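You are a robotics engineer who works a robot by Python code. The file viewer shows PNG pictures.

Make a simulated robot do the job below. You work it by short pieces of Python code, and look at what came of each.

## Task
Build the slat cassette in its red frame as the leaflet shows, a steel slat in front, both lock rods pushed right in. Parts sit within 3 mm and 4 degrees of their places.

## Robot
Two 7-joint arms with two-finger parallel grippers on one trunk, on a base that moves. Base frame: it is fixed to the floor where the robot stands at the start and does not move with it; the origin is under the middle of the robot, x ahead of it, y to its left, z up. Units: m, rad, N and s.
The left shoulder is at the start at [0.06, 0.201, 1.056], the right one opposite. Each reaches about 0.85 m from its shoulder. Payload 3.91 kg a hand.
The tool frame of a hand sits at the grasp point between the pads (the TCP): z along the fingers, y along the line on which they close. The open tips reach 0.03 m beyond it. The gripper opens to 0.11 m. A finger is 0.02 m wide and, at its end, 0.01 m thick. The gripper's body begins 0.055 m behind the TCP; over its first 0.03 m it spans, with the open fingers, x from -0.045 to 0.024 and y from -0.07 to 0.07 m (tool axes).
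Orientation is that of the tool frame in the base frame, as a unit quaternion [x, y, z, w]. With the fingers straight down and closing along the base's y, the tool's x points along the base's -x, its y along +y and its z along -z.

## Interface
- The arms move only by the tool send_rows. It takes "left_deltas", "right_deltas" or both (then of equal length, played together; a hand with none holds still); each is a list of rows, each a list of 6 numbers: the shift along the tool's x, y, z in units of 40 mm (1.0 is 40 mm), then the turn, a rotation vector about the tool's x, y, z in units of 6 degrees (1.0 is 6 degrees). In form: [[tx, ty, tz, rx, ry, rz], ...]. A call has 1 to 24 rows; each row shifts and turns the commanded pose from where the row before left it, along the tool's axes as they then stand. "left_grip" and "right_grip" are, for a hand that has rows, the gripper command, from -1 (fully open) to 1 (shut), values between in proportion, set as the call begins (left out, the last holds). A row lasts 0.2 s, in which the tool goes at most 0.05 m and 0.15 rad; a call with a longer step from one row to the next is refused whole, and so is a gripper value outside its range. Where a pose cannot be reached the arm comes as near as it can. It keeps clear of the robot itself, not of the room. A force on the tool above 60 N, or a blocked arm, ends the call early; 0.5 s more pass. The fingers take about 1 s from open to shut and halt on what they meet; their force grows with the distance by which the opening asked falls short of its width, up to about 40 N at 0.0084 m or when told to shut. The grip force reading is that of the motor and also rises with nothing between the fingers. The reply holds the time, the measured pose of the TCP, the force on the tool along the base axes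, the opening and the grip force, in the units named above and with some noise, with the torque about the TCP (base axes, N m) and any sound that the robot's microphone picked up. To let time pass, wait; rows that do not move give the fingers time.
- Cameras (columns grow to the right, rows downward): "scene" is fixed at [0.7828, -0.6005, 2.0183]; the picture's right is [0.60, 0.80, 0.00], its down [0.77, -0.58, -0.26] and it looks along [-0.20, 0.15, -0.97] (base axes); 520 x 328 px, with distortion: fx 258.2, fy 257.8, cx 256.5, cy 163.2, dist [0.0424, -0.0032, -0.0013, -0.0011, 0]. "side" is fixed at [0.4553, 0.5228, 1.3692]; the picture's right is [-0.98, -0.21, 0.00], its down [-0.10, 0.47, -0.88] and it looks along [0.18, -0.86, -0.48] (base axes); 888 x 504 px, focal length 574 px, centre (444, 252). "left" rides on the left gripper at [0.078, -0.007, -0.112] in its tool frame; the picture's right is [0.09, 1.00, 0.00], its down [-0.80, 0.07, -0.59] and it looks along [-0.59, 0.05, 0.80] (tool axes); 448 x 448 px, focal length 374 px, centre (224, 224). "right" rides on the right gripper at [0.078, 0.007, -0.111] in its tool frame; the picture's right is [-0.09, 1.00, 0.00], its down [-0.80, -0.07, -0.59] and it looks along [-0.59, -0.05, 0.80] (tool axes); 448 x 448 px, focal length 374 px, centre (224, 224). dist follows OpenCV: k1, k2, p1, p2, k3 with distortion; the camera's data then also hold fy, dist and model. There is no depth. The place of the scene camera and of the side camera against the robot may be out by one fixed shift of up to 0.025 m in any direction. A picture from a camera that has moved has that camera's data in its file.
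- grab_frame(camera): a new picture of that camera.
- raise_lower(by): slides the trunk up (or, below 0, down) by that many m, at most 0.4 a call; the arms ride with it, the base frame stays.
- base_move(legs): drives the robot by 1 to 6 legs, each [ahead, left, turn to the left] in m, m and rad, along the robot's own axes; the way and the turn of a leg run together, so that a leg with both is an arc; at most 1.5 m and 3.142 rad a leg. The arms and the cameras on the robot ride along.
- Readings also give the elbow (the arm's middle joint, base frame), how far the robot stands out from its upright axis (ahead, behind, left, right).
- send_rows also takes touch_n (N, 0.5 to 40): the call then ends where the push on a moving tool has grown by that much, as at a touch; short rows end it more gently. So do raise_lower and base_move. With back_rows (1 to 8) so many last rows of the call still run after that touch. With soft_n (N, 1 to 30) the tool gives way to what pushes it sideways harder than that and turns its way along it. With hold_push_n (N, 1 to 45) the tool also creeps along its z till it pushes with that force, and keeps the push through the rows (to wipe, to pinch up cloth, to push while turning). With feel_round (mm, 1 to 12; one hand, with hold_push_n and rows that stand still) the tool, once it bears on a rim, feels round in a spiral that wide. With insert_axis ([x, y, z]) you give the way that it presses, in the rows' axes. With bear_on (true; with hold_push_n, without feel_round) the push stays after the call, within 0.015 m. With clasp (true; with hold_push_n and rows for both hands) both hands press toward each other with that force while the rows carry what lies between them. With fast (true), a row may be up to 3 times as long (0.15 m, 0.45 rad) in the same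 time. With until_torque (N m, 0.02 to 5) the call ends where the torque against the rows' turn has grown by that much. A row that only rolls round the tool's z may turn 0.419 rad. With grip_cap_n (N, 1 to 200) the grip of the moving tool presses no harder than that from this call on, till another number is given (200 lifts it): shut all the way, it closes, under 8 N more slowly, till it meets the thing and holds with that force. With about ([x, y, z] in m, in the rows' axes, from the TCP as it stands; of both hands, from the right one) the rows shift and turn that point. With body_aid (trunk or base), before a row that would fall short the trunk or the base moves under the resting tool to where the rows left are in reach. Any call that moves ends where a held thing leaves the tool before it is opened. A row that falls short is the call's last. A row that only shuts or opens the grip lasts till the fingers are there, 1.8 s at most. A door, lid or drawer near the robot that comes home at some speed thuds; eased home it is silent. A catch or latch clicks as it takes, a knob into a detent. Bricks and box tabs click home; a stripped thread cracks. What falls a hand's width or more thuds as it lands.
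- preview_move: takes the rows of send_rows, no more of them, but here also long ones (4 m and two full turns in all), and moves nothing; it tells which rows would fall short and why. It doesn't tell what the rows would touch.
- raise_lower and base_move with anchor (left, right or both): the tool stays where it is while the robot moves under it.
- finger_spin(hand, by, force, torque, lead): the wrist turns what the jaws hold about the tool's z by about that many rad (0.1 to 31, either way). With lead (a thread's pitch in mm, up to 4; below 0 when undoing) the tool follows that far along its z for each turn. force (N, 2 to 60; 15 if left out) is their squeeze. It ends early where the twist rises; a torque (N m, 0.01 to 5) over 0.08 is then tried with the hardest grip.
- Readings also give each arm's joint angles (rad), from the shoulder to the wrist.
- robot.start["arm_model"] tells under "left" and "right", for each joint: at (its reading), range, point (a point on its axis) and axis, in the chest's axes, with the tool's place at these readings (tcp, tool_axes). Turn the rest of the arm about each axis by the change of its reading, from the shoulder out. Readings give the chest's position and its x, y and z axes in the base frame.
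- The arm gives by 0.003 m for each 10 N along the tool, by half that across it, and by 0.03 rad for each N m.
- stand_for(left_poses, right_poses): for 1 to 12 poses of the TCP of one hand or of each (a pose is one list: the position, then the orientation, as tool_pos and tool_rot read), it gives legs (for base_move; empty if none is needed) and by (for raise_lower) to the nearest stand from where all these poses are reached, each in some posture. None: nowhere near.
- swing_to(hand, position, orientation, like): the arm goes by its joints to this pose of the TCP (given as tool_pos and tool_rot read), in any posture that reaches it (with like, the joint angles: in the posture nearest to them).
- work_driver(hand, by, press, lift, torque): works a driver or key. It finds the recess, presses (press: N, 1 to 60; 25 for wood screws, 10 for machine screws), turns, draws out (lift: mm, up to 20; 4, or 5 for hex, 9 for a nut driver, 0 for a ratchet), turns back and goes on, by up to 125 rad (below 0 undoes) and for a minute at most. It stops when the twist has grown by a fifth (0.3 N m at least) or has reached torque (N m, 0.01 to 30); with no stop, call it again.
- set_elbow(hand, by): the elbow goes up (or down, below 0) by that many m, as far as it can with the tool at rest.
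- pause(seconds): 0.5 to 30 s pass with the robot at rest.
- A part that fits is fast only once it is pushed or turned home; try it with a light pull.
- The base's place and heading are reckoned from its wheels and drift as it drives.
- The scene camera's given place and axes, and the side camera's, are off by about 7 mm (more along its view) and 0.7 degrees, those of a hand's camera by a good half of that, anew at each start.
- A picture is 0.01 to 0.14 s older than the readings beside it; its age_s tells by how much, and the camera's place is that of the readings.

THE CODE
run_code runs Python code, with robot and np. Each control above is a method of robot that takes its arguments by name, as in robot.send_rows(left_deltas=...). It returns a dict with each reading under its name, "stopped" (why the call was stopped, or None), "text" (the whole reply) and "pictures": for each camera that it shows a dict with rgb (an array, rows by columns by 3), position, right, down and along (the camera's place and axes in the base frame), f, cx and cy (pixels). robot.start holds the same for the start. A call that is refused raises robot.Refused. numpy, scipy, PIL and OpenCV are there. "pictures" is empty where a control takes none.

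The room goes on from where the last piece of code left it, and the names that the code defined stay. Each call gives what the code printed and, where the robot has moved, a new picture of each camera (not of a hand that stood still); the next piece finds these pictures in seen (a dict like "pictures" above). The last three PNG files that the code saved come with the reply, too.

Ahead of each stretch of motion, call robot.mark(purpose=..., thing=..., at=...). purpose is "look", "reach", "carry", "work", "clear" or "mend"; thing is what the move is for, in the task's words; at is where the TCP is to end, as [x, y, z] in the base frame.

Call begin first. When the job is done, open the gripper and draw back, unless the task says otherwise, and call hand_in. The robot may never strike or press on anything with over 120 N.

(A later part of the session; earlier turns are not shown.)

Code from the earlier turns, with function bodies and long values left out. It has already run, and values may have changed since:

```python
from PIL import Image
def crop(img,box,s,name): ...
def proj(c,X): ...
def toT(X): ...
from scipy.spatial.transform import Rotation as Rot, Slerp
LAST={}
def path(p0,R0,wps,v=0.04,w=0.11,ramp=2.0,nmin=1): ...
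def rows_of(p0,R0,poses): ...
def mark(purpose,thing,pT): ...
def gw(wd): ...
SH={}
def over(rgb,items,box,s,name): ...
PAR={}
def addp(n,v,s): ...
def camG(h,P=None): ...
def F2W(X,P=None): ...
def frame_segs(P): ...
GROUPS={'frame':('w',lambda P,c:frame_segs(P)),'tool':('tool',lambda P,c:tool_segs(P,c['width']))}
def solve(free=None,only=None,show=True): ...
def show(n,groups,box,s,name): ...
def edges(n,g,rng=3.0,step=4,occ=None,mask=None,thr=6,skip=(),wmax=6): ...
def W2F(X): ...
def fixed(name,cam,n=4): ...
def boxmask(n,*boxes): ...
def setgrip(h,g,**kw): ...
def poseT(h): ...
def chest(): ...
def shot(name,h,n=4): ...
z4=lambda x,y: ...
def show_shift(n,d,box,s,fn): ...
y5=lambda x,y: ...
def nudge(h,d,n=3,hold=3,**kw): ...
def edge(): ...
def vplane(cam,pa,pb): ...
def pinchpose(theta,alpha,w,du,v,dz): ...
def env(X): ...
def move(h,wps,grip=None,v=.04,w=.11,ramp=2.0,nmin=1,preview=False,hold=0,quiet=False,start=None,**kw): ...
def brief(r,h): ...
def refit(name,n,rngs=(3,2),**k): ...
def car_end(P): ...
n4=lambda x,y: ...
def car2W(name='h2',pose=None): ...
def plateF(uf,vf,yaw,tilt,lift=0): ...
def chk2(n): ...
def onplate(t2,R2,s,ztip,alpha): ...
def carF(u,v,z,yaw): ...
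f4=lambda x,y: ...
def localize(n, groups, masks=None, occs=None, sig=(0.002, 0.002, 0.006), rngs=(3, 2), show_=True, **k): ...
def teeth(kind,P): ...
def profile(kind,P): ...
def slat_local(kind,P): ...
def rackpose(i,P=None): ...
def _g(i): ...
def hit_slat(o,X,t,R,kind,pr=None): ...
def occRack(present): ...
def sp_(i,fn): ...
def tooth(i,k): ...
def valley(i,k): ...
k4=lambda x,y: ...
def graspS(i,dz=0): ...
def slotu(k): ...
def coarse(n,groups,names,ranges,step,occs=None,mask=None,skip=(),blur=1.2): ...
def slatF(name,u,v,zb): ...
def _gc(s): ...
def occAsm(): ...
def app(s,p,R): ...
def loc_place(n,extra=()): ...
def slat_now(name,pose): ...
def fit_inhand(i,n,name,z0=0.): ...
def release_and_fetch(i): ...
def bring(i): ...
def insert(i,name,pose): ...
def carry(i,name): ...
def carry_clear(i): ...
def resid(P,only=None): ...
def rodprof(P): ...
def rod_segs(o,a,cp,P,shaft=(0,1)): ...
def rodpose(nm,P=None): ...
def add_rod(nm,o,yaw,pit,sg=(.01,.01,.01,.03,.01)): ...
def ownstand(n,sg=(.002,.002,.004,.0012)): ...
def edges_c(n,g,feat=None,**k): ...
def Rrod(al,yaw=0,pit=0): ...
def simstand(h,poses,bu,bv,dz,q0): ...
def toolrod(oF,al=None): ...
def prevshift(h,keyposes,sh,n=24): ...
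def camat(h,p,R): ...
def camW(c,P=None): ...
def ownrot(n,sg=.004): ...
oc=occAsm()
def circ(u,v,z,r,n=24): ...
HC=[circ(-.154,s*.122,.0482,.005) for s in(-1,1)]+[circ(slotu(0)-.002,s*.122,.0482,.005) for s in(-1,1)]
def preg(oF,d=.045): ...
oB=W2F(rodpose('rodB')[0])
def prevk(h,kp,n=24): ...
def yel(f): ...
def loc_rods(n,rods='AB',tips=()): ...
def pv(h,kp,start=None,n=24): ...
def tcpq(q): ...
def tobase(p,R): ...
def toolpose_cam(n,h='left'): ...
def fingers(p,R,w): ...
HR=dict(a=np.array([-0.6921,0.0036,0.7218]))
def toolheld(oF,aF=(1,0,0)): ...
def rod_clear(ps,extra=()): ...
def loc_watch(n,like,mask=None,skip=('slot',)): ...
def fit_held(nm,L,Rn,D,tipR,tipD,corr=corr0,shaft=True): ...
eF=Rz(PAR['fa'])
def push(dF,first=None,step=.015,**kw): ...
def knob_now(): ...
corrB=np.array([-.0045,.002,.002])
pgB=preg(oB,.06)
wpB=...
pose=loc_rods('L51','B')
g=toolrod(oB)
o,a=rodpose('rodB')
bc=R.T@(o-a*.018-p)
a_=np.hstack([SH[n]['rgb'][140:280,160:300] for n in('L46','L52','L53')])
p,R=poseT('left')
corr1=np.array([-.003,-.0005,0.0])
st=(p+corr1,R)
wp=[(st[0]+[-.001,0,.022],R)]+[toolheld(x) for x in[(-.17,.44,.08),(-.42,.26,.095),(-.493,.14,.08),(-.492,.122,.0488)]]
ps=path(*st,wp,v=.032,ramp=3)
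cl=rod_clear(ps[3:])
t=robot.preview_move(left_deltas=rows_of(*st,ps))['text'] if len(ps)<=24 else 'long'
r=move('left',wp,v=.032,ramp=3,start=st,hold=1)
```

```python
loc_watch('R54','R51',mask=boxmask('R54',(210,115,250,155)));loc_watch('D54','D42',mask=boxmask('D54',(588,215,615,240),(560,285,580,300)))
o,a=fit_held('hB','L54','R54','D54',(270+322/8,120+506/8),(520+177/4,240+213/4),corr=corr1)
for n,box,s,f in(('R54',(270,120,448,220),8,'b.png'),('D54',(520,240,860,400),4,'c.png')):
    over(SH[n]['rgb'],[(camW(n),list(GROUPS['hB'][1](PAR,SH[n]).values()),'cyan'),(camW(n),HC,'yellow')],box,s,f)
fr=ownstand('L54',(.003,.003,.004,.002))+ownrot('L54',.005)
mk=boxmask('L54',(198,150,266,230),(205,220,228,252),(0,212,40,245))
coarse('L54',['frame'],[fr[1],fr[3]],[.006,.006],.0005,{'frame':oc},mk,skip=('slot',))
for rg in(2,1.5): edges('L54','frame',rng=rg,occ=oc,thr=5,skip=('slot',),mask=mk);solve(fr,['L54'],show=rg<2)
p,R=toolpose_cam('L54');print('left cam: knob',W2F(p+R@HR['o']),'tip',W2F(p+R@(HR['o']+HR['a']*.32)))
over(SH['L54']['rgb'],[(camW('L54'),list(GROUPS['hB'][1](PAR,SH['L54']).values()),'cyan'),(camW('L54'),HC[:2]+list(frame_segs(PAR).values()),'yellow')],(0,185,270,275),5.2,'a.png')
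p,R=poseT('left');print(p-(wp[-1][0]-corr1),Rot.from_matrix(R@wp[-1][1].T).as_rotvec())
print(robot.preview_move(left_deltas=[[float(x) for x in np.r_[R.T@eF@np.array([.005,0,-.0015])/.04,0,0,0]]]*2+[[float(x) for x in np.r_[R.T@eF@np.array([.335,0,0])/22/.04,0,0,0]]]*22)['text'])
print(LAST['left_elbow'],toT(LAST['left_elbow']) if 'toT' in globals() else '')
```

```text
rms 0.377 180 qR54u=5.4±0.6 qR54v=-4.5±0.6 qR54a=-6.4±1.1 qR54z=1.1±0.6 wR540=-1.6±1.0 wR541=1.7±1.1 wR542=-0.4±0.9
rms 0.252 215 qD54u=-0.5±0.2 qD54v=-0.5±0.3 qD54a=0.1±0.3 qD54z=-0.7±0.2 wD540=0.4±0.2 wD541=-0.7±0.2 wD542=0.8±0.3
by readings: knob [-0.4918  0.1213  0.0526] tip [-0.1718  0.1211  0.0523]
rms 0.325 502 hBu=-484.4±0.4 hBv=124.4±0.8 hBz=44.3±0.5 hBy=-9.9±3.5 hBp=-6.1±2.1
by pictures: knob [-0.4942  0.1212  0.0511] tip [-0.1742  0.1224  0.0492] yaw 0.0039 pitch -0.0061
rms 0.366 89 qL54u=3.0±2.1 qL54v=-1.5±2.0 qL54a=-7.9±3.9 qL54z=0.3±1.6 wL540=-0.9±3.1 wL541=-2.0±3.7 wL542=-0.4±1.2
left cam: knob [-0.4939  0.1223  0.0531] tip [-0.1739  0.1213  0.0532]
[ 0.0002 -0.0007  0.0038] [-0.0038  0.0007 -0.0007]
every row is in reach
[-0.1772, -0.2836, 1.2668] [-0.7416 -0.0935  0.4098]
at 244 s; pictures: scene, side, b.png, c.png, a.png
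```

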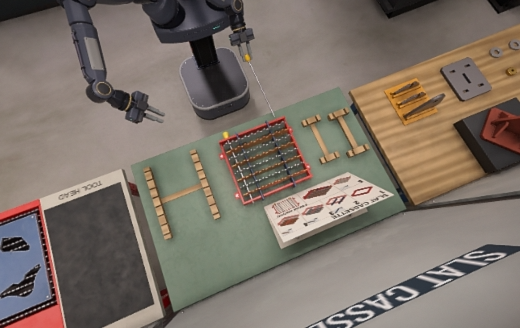

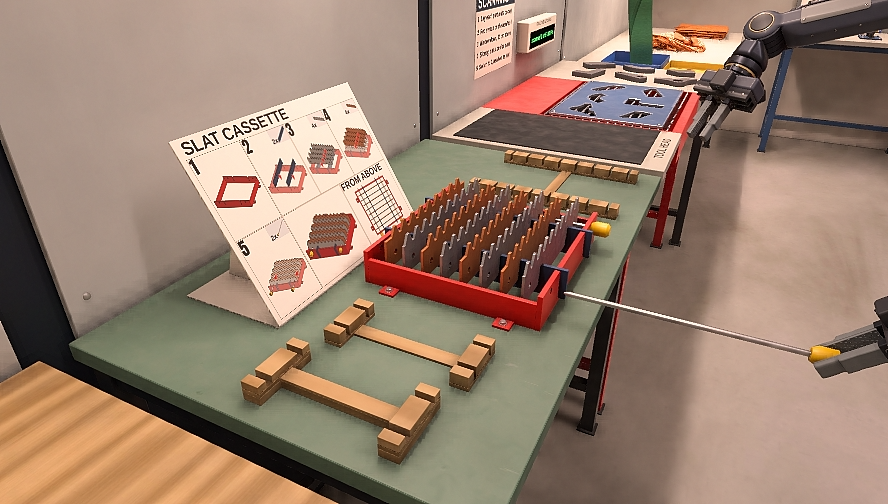

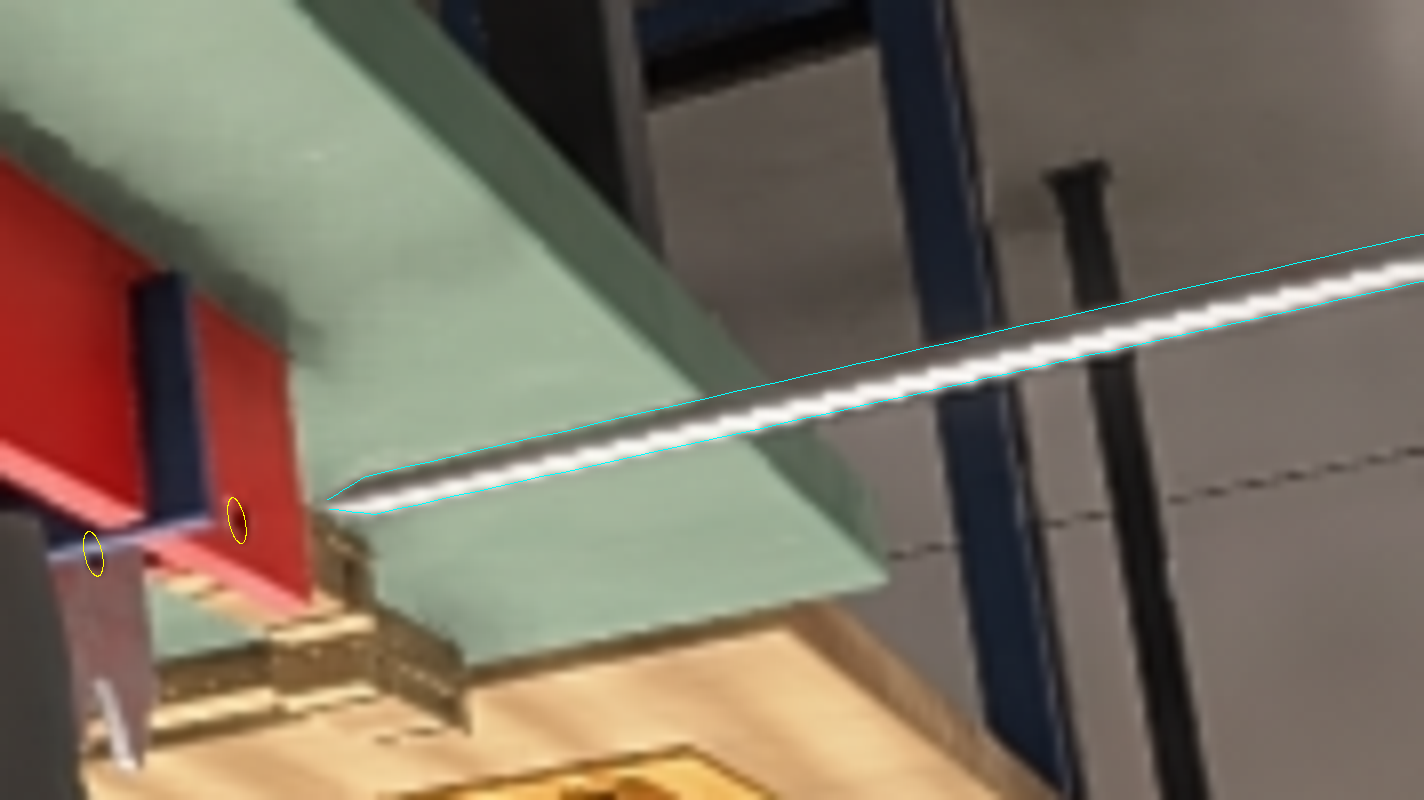

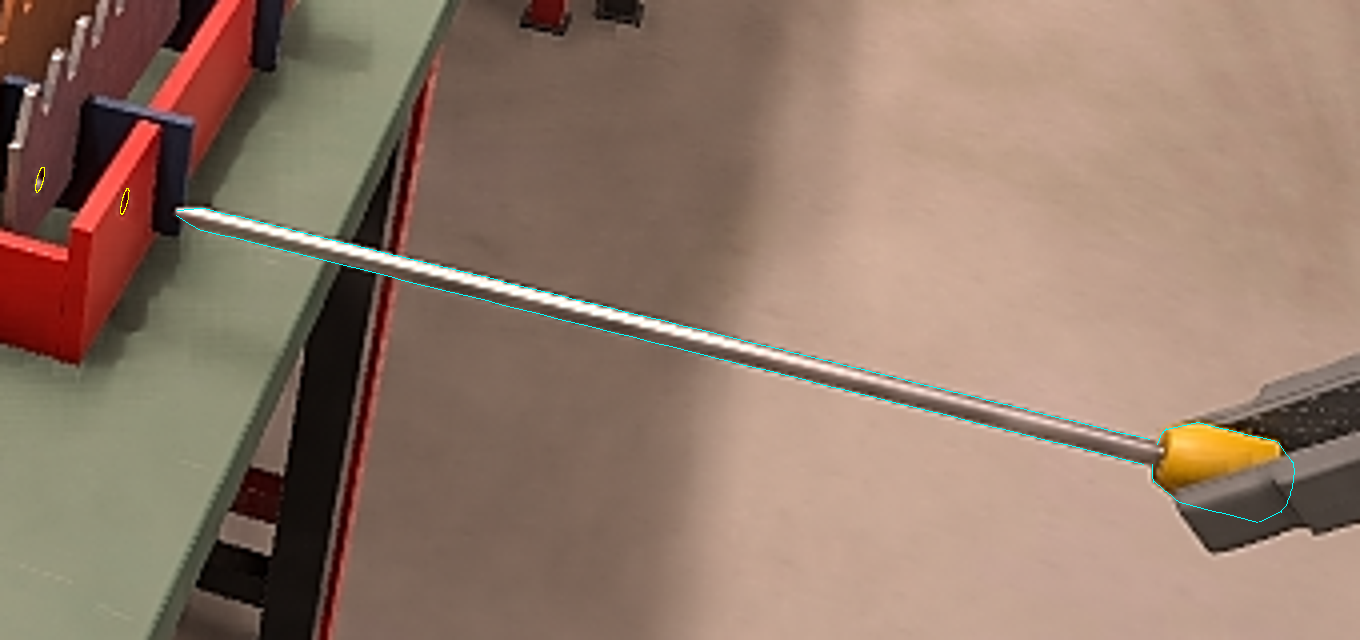

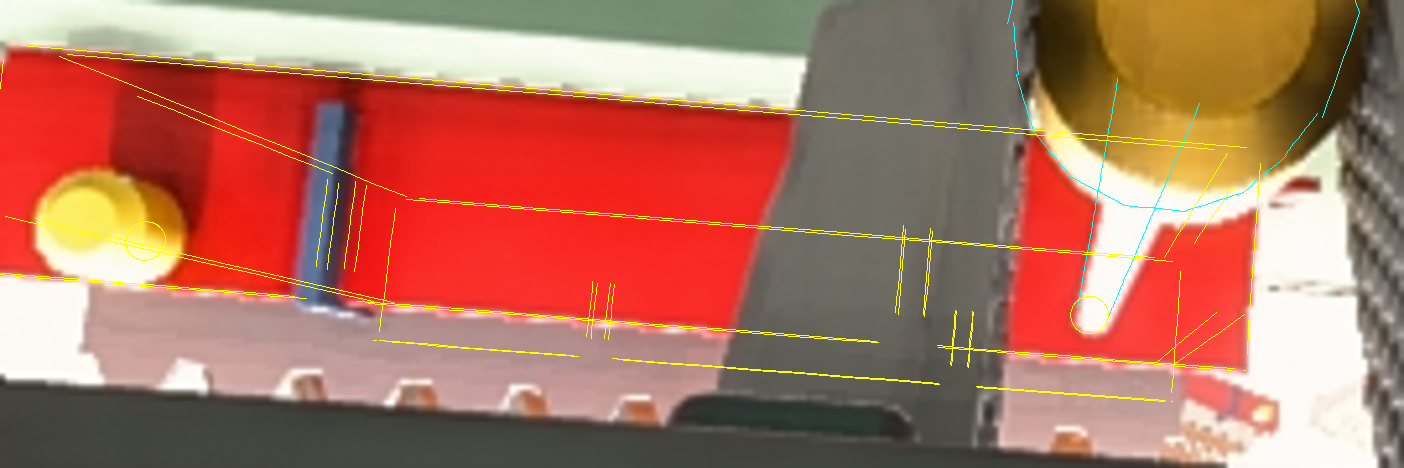

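```python
p0L,R0L=poseT('left');k0=np.array([-.4942,.1215,.0513])
mark('work','lock rod',toolheld((-.154,.122,.048))[0])
r=push([.090,0,-.0005],first=[.010,0,-.0005],step=.01,touch_n=7)
print(knob_now(),LAST['left_joint angles'])
shot('L55','left');shot('R55','right');fixed('D55','side',6)
loc_watch('D55','D42',mask=boxmask('D55',(588,215,615,240),(510,275,580,300)))
k,da=knob_now();add_rod('hB2',F2W(k),PAR['fa']+da[1]+.003,da[2]-.005);GROUPS['ideal']=GROUPS['hB2']
show('D55',['hB2'],(470,240,800,380),4.2,'c.png')
```

```text
t=248.7 p=[-0.4121  0.1241  0.0543] F=[-0.8 -0.2 -1.1] M=[0.03 0.15 0.02] w=0.0247 gf=39.6 
(array([-0.3936,  0.1215,  0.0499]), array([-0.    , -0.0004, -0.0001])) [-1.11, 1.461, -1.211, 2.218, 2.595, 0.77, -1.787]
rms 0.249 193 qD55u=-0.5±0.2 qD55v=-0.5±0.3 qD55a=0.1±0.3 qD55z=-0.7±0.2 wD550=0.4±0.2 wD551=-0.7±0.2 wD552=0.8±0.3
at 249 s; pictures: scene, left, side, c.png
```

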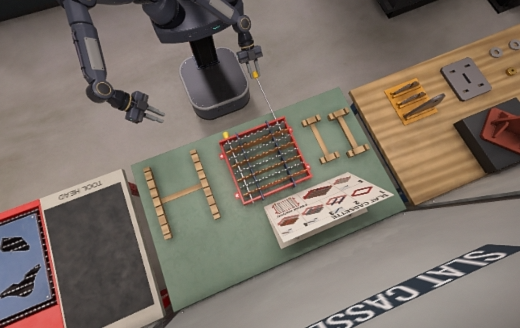

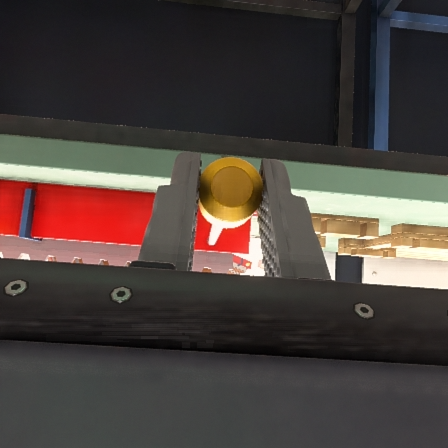

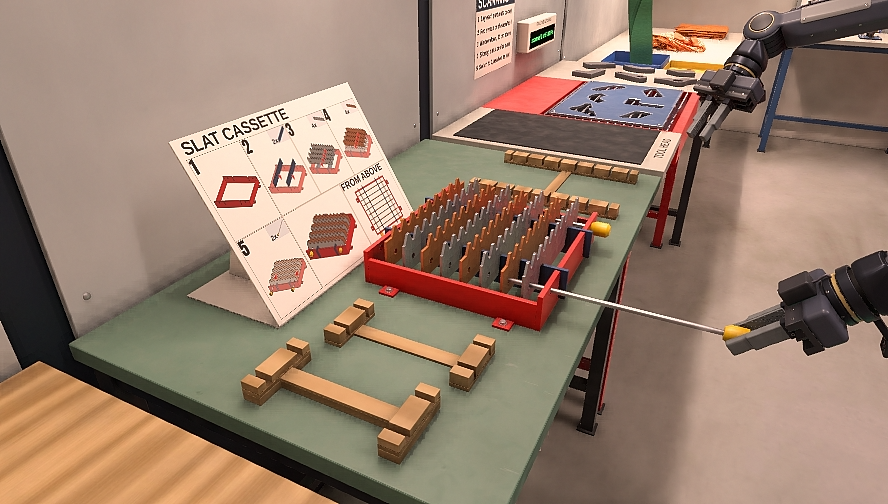

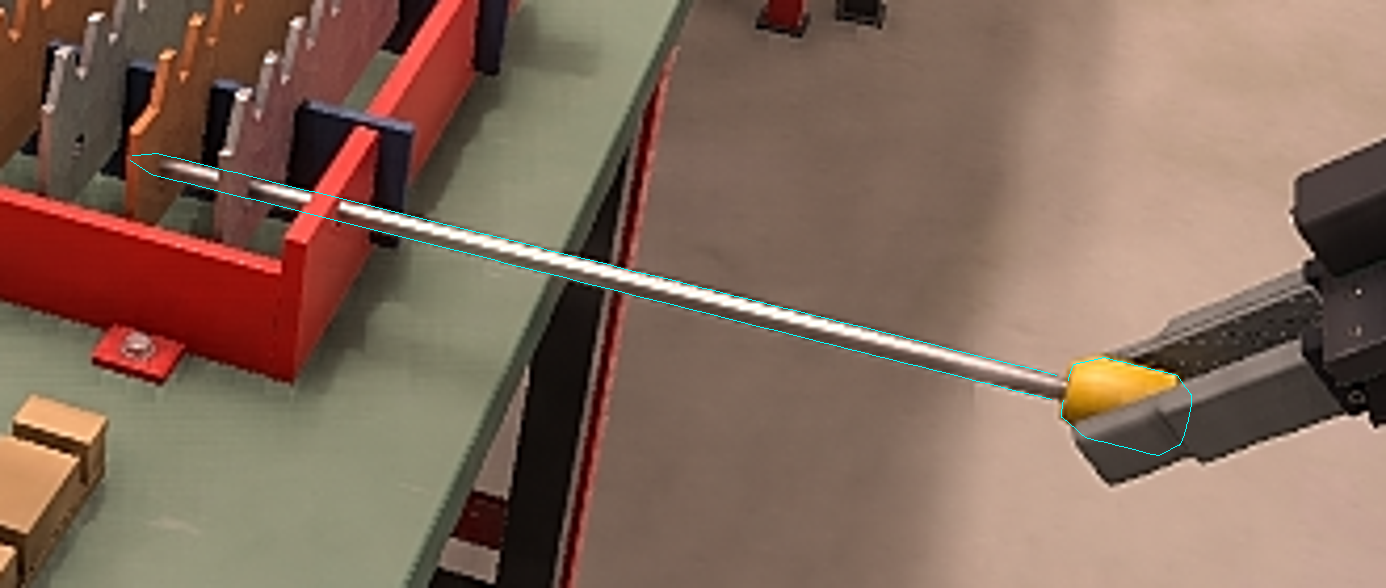

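```python
p,R=poseT('left');t=robot.preview_move(left_deltas=[[float(x) for x in np.r_[R.T@eF@np.array([.247,0,-.0015])/20/.04,0,0,0]]]*20)['text'];print(t);assert t=='every row is in reach'
r=push([.247,.0003,-.0015],step=.0125,touch_n=10)
print(knob_now(),LAST['left_joint angles'])
shot('L56','left');shot('R56','right');fixed('D56','side',6)
loc_watch('D56','D42',mask=boxmask('D56',(588,215,615,240),(548,275,620,320)))
show('D56',['homeL'],(520,260,600,320),14,'a.png');crop(SH['D56']['rgb'],(340,150,700,340),3.8,'c.png')
```

```text
every row is in reach
t=259.3 p=[-0.1722  0.1212  0.0513] F=[ 0.2 -1.4 -2.2] M=[-0.02  0.12 -0.03] w=0.0247 gf=39.8 STOP: stopped in row 20 (left hand): the force on the tool changed by as much as was asked; the commanded pose now l
(array([-0.1537,  0.1218,  0.0468]), array([-0.    , -0.0031,  0.0003])) [-0.555, 1.339, -0.942, 1.271, 1.728, 0.279, -1.203]
rms 0.299 201 qD56u=-0.5±0.2 qD56v=-0.5±0.3 qD56a=0.1±0.3 qD56z=-0.7±0.2 wD560=0.4±0.2 wD561=-0.7±0.2 wD562=0.8±0.3
at 259 s; pictures: scene, left, side, a.png, c.png
```

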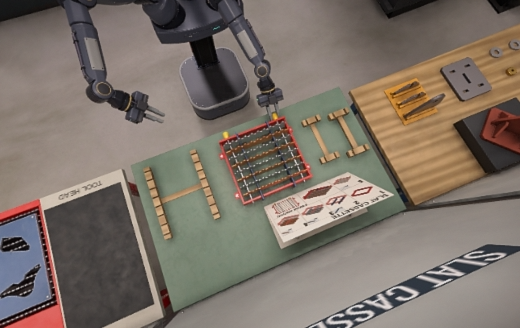

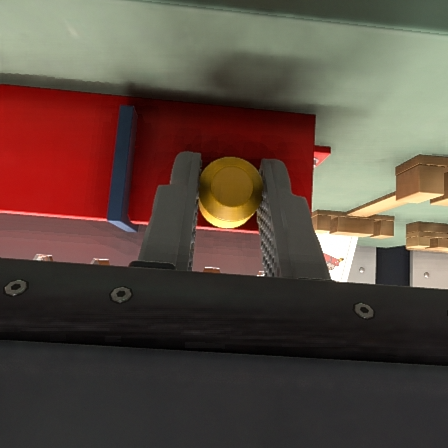

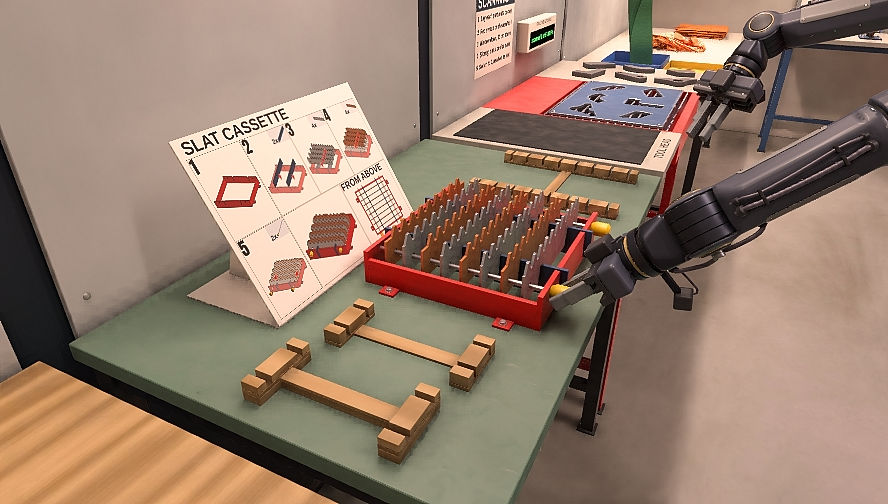

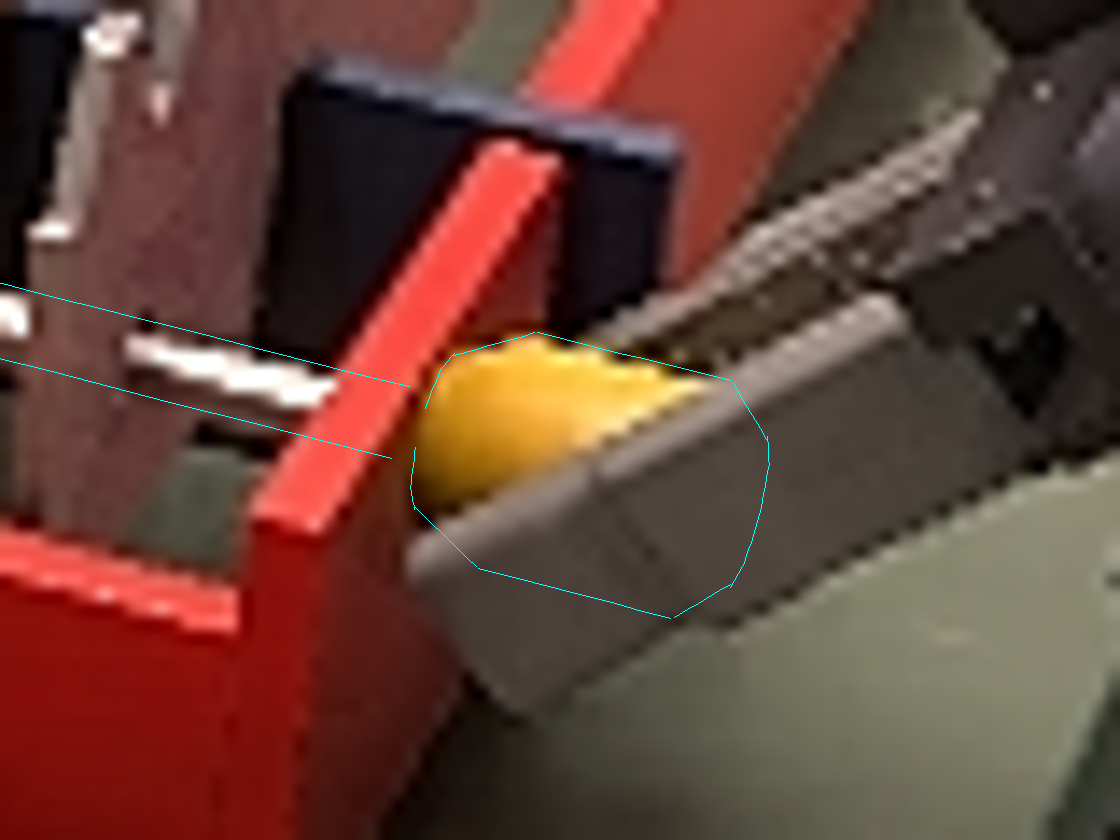

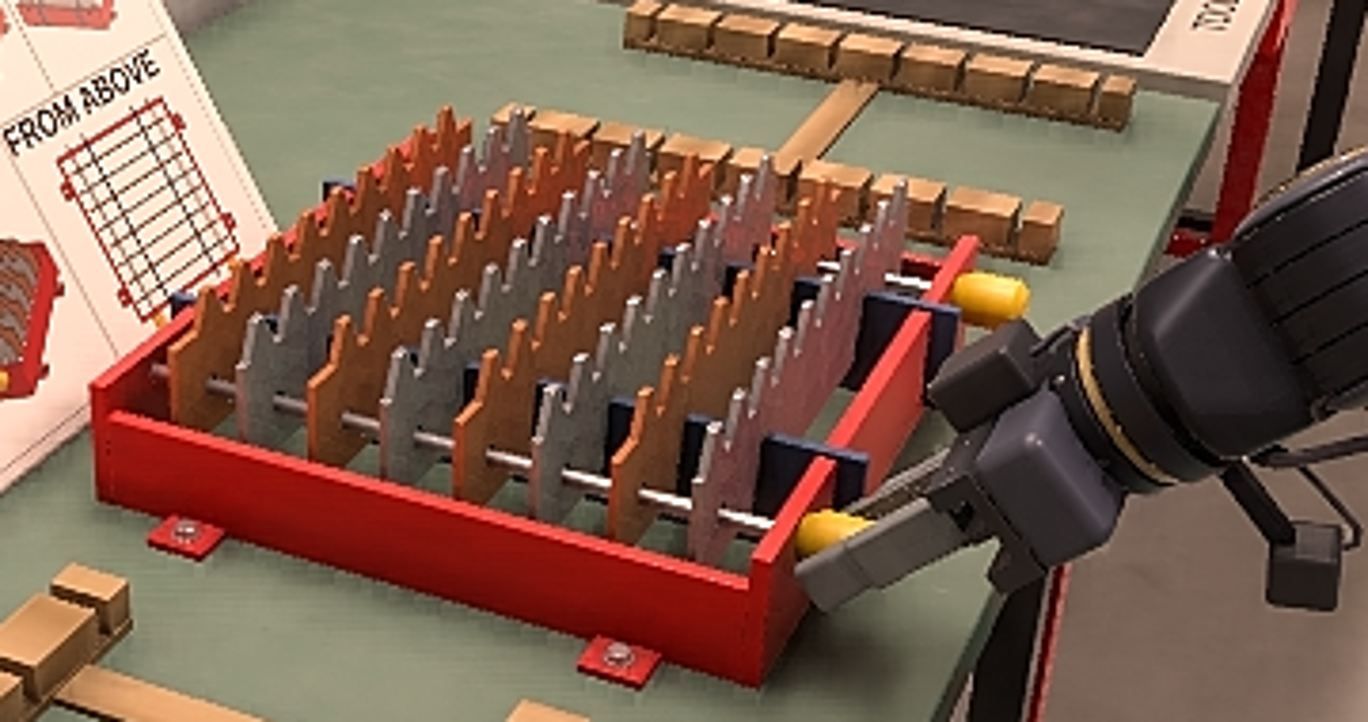

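```python
p,R=poseT('left');end=p+[-.14,0,.12];mark('clear','lock rod',end);setgrip('left',gw(.038))
p,R=poseT('left');r=move('left',[(p-R[:,2]*.035+[-.012,0,0],R),(end,R)],v=.04,ramp=2)
shot('L57','left',6);shot('R57','right',6);fixed('D57','side',8);fixed('S57','scene',6)
loc_watch('D57','D42',mask=boxmask('D57',(588,215,615,240),(548,275,585,310)))
loc_watch('R57','R54',mask=boxmask('R57',(210,115,250,155),(292,170,325,200)))
for rg in(2,1.5):
    for n in('D57','R57'):
        for k in'LR': edges_c(n,'home'+k,feat=lambda f:f[...,1]-f[...,2],rng=rg,step=3,thr=8,skip=('sh','tp'))
    solve(['home'+k+a for k in'LR' for a in'uvz'],['D57','R57'],show=rg<2)
for k in'LR': print(k,W2F(rodpose('home'+k)[0]))
crop(SH['D57']['rgb'],(340,150,640,340),4.5,'a.png');crop(SH['S57']['rgb'],(200,100,340,225),8,'b.png');show('D57',['homeL','homeR'],(520,205,630,315),9,'c.png')
```

```text
t=260.7 p=[-0.1719  0.1229  0.0515] F=[ 0.2  1.1 -0.2] M=[ 0.    0.02 -0.01] w=0.0379 gf=0.1 
t=262.8 p=[-0.3134  0.1194  0.171 ] F=[-0.4  0.4 -0.2] M=[-0.    0.01  0.02] w=0.0379 gf=0.0 
rms 0.254 203 qD57u=-0.5±0.2 qD57v=-0.5±0.3 qD57a=0.1±0.3 qD57z=-0.7±0.2 wD570=0.4±0.2 wD571=-0.7±0.2 wD572=0.8±0.3
rms 0.376 168 qR57u=5.1±0.6 qR57v=-4.4±0.7 qR57a=-7.1±1.2 qR57z=1.1±0.6 wR570=-1.7±1.2 wR571=1.3±1.1 wR572=0.2±1.1
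rms 0.452 431 homeLu=-143.3±0.3 homeLv=121.8±0.4 homeLz=40.7±0.2 homeRu=-147.8±0.3 homeRv=-123.6±0.4 homeRz=40.2±0.2
L [-0.153   0.1233  0.0476]
R [-0.1542 -0.1221  0.0471]
at 263 s; pictures: scene, left, side, a.png, b.png, c.png
```

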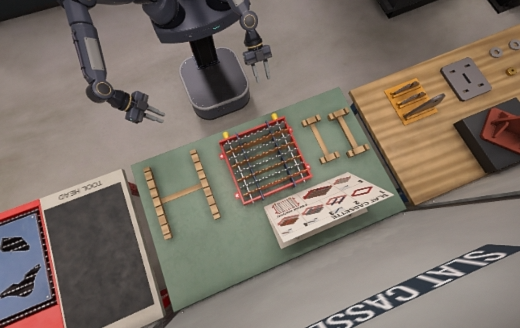

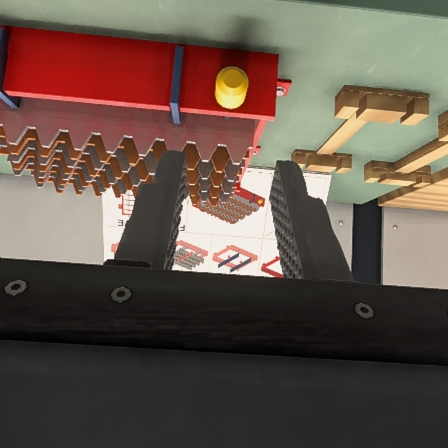

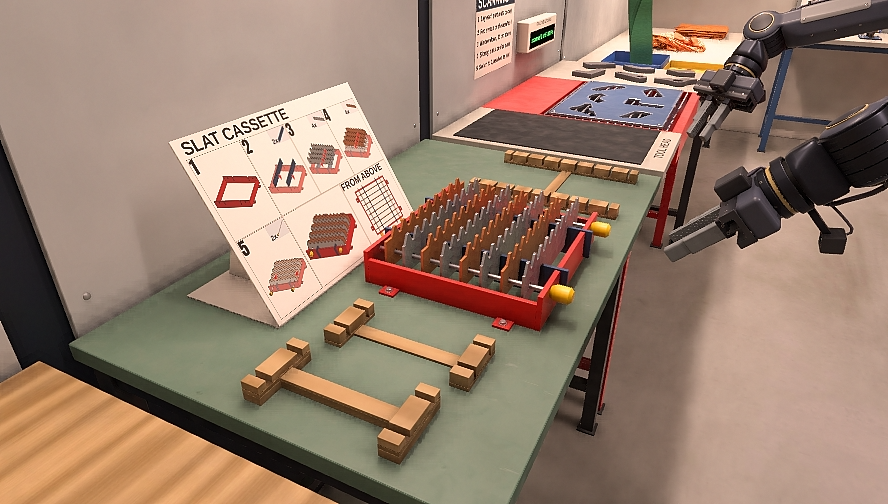

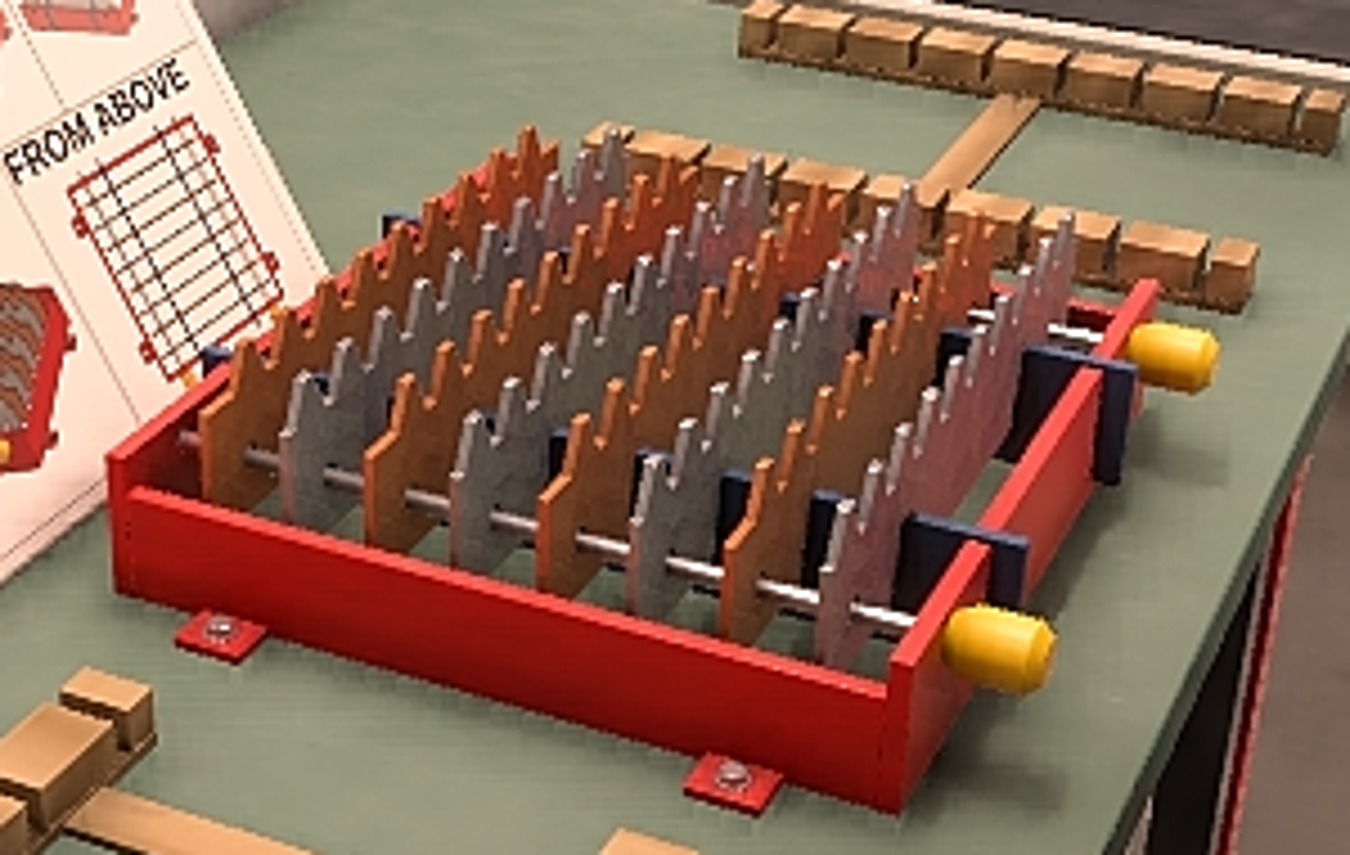

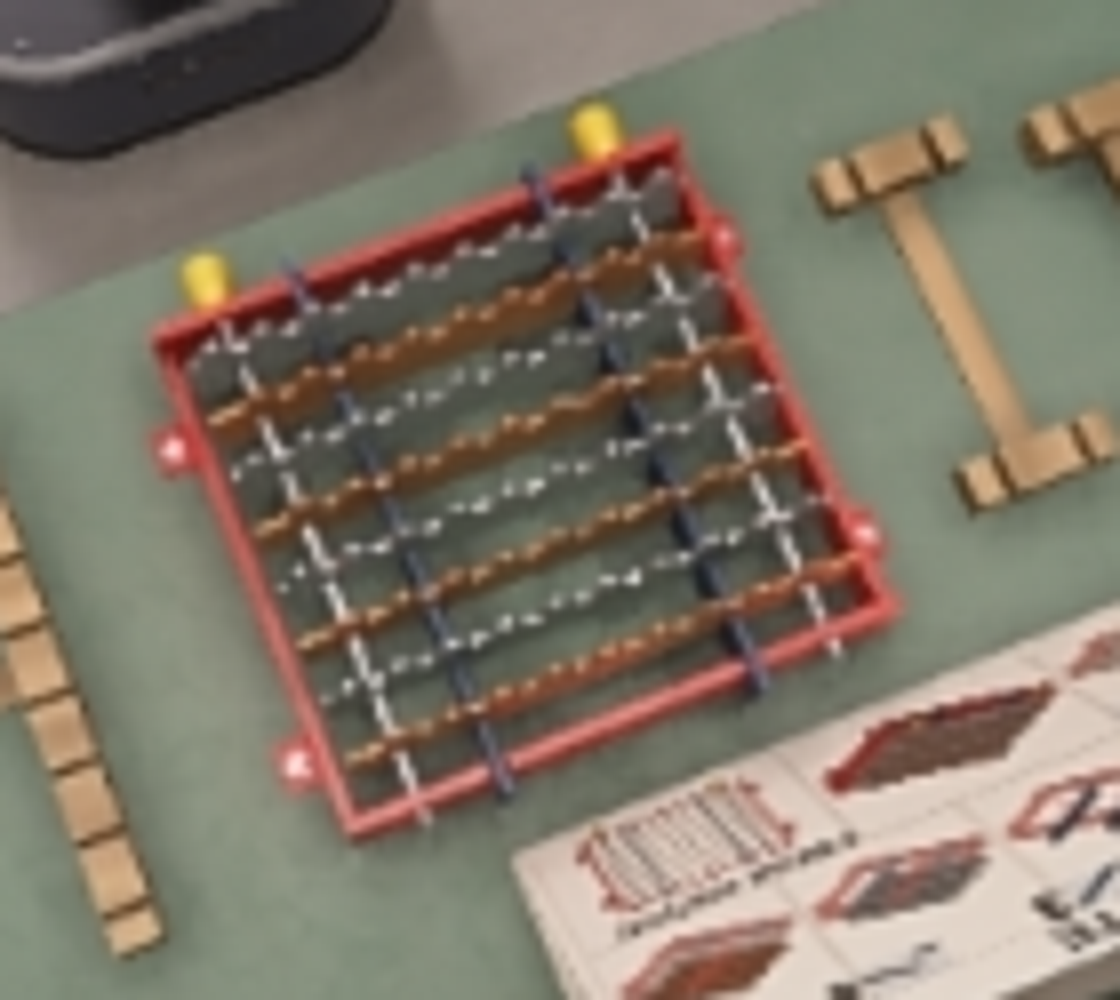

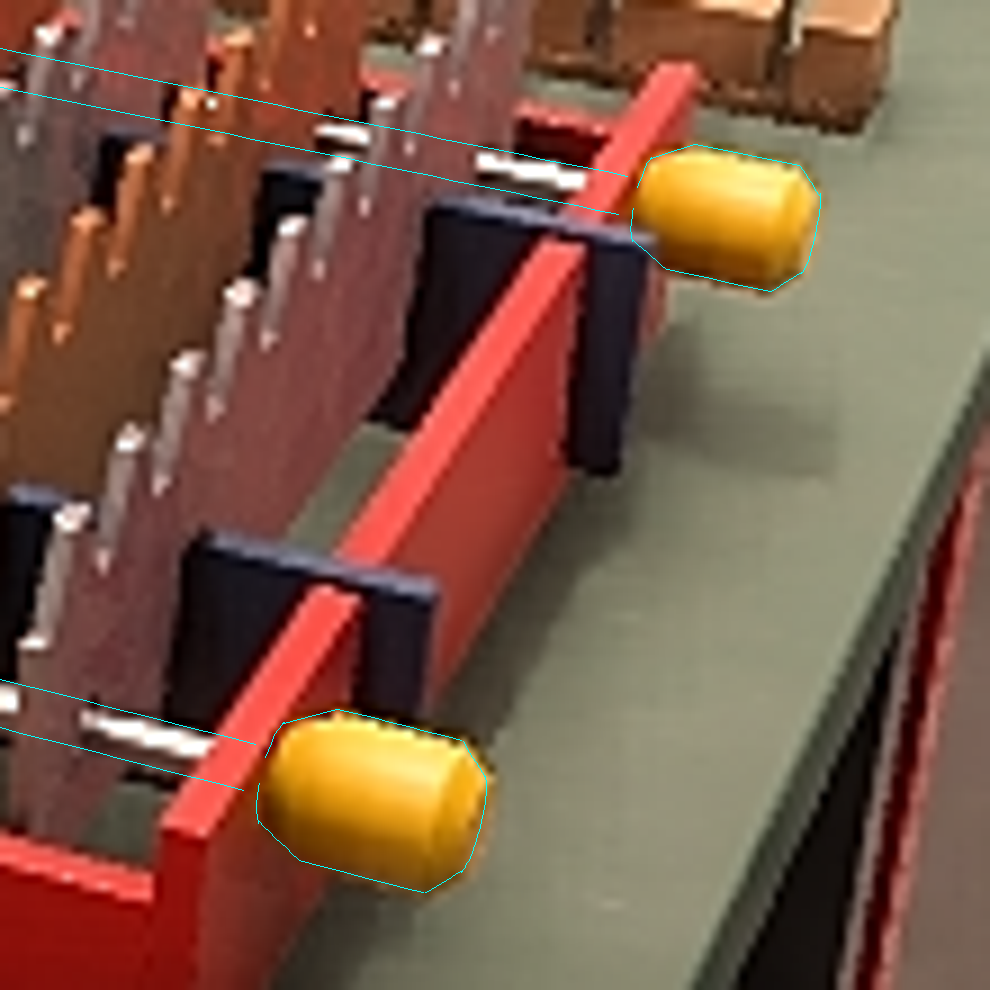

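Request:
hand_in()

```text
Handed in.
```

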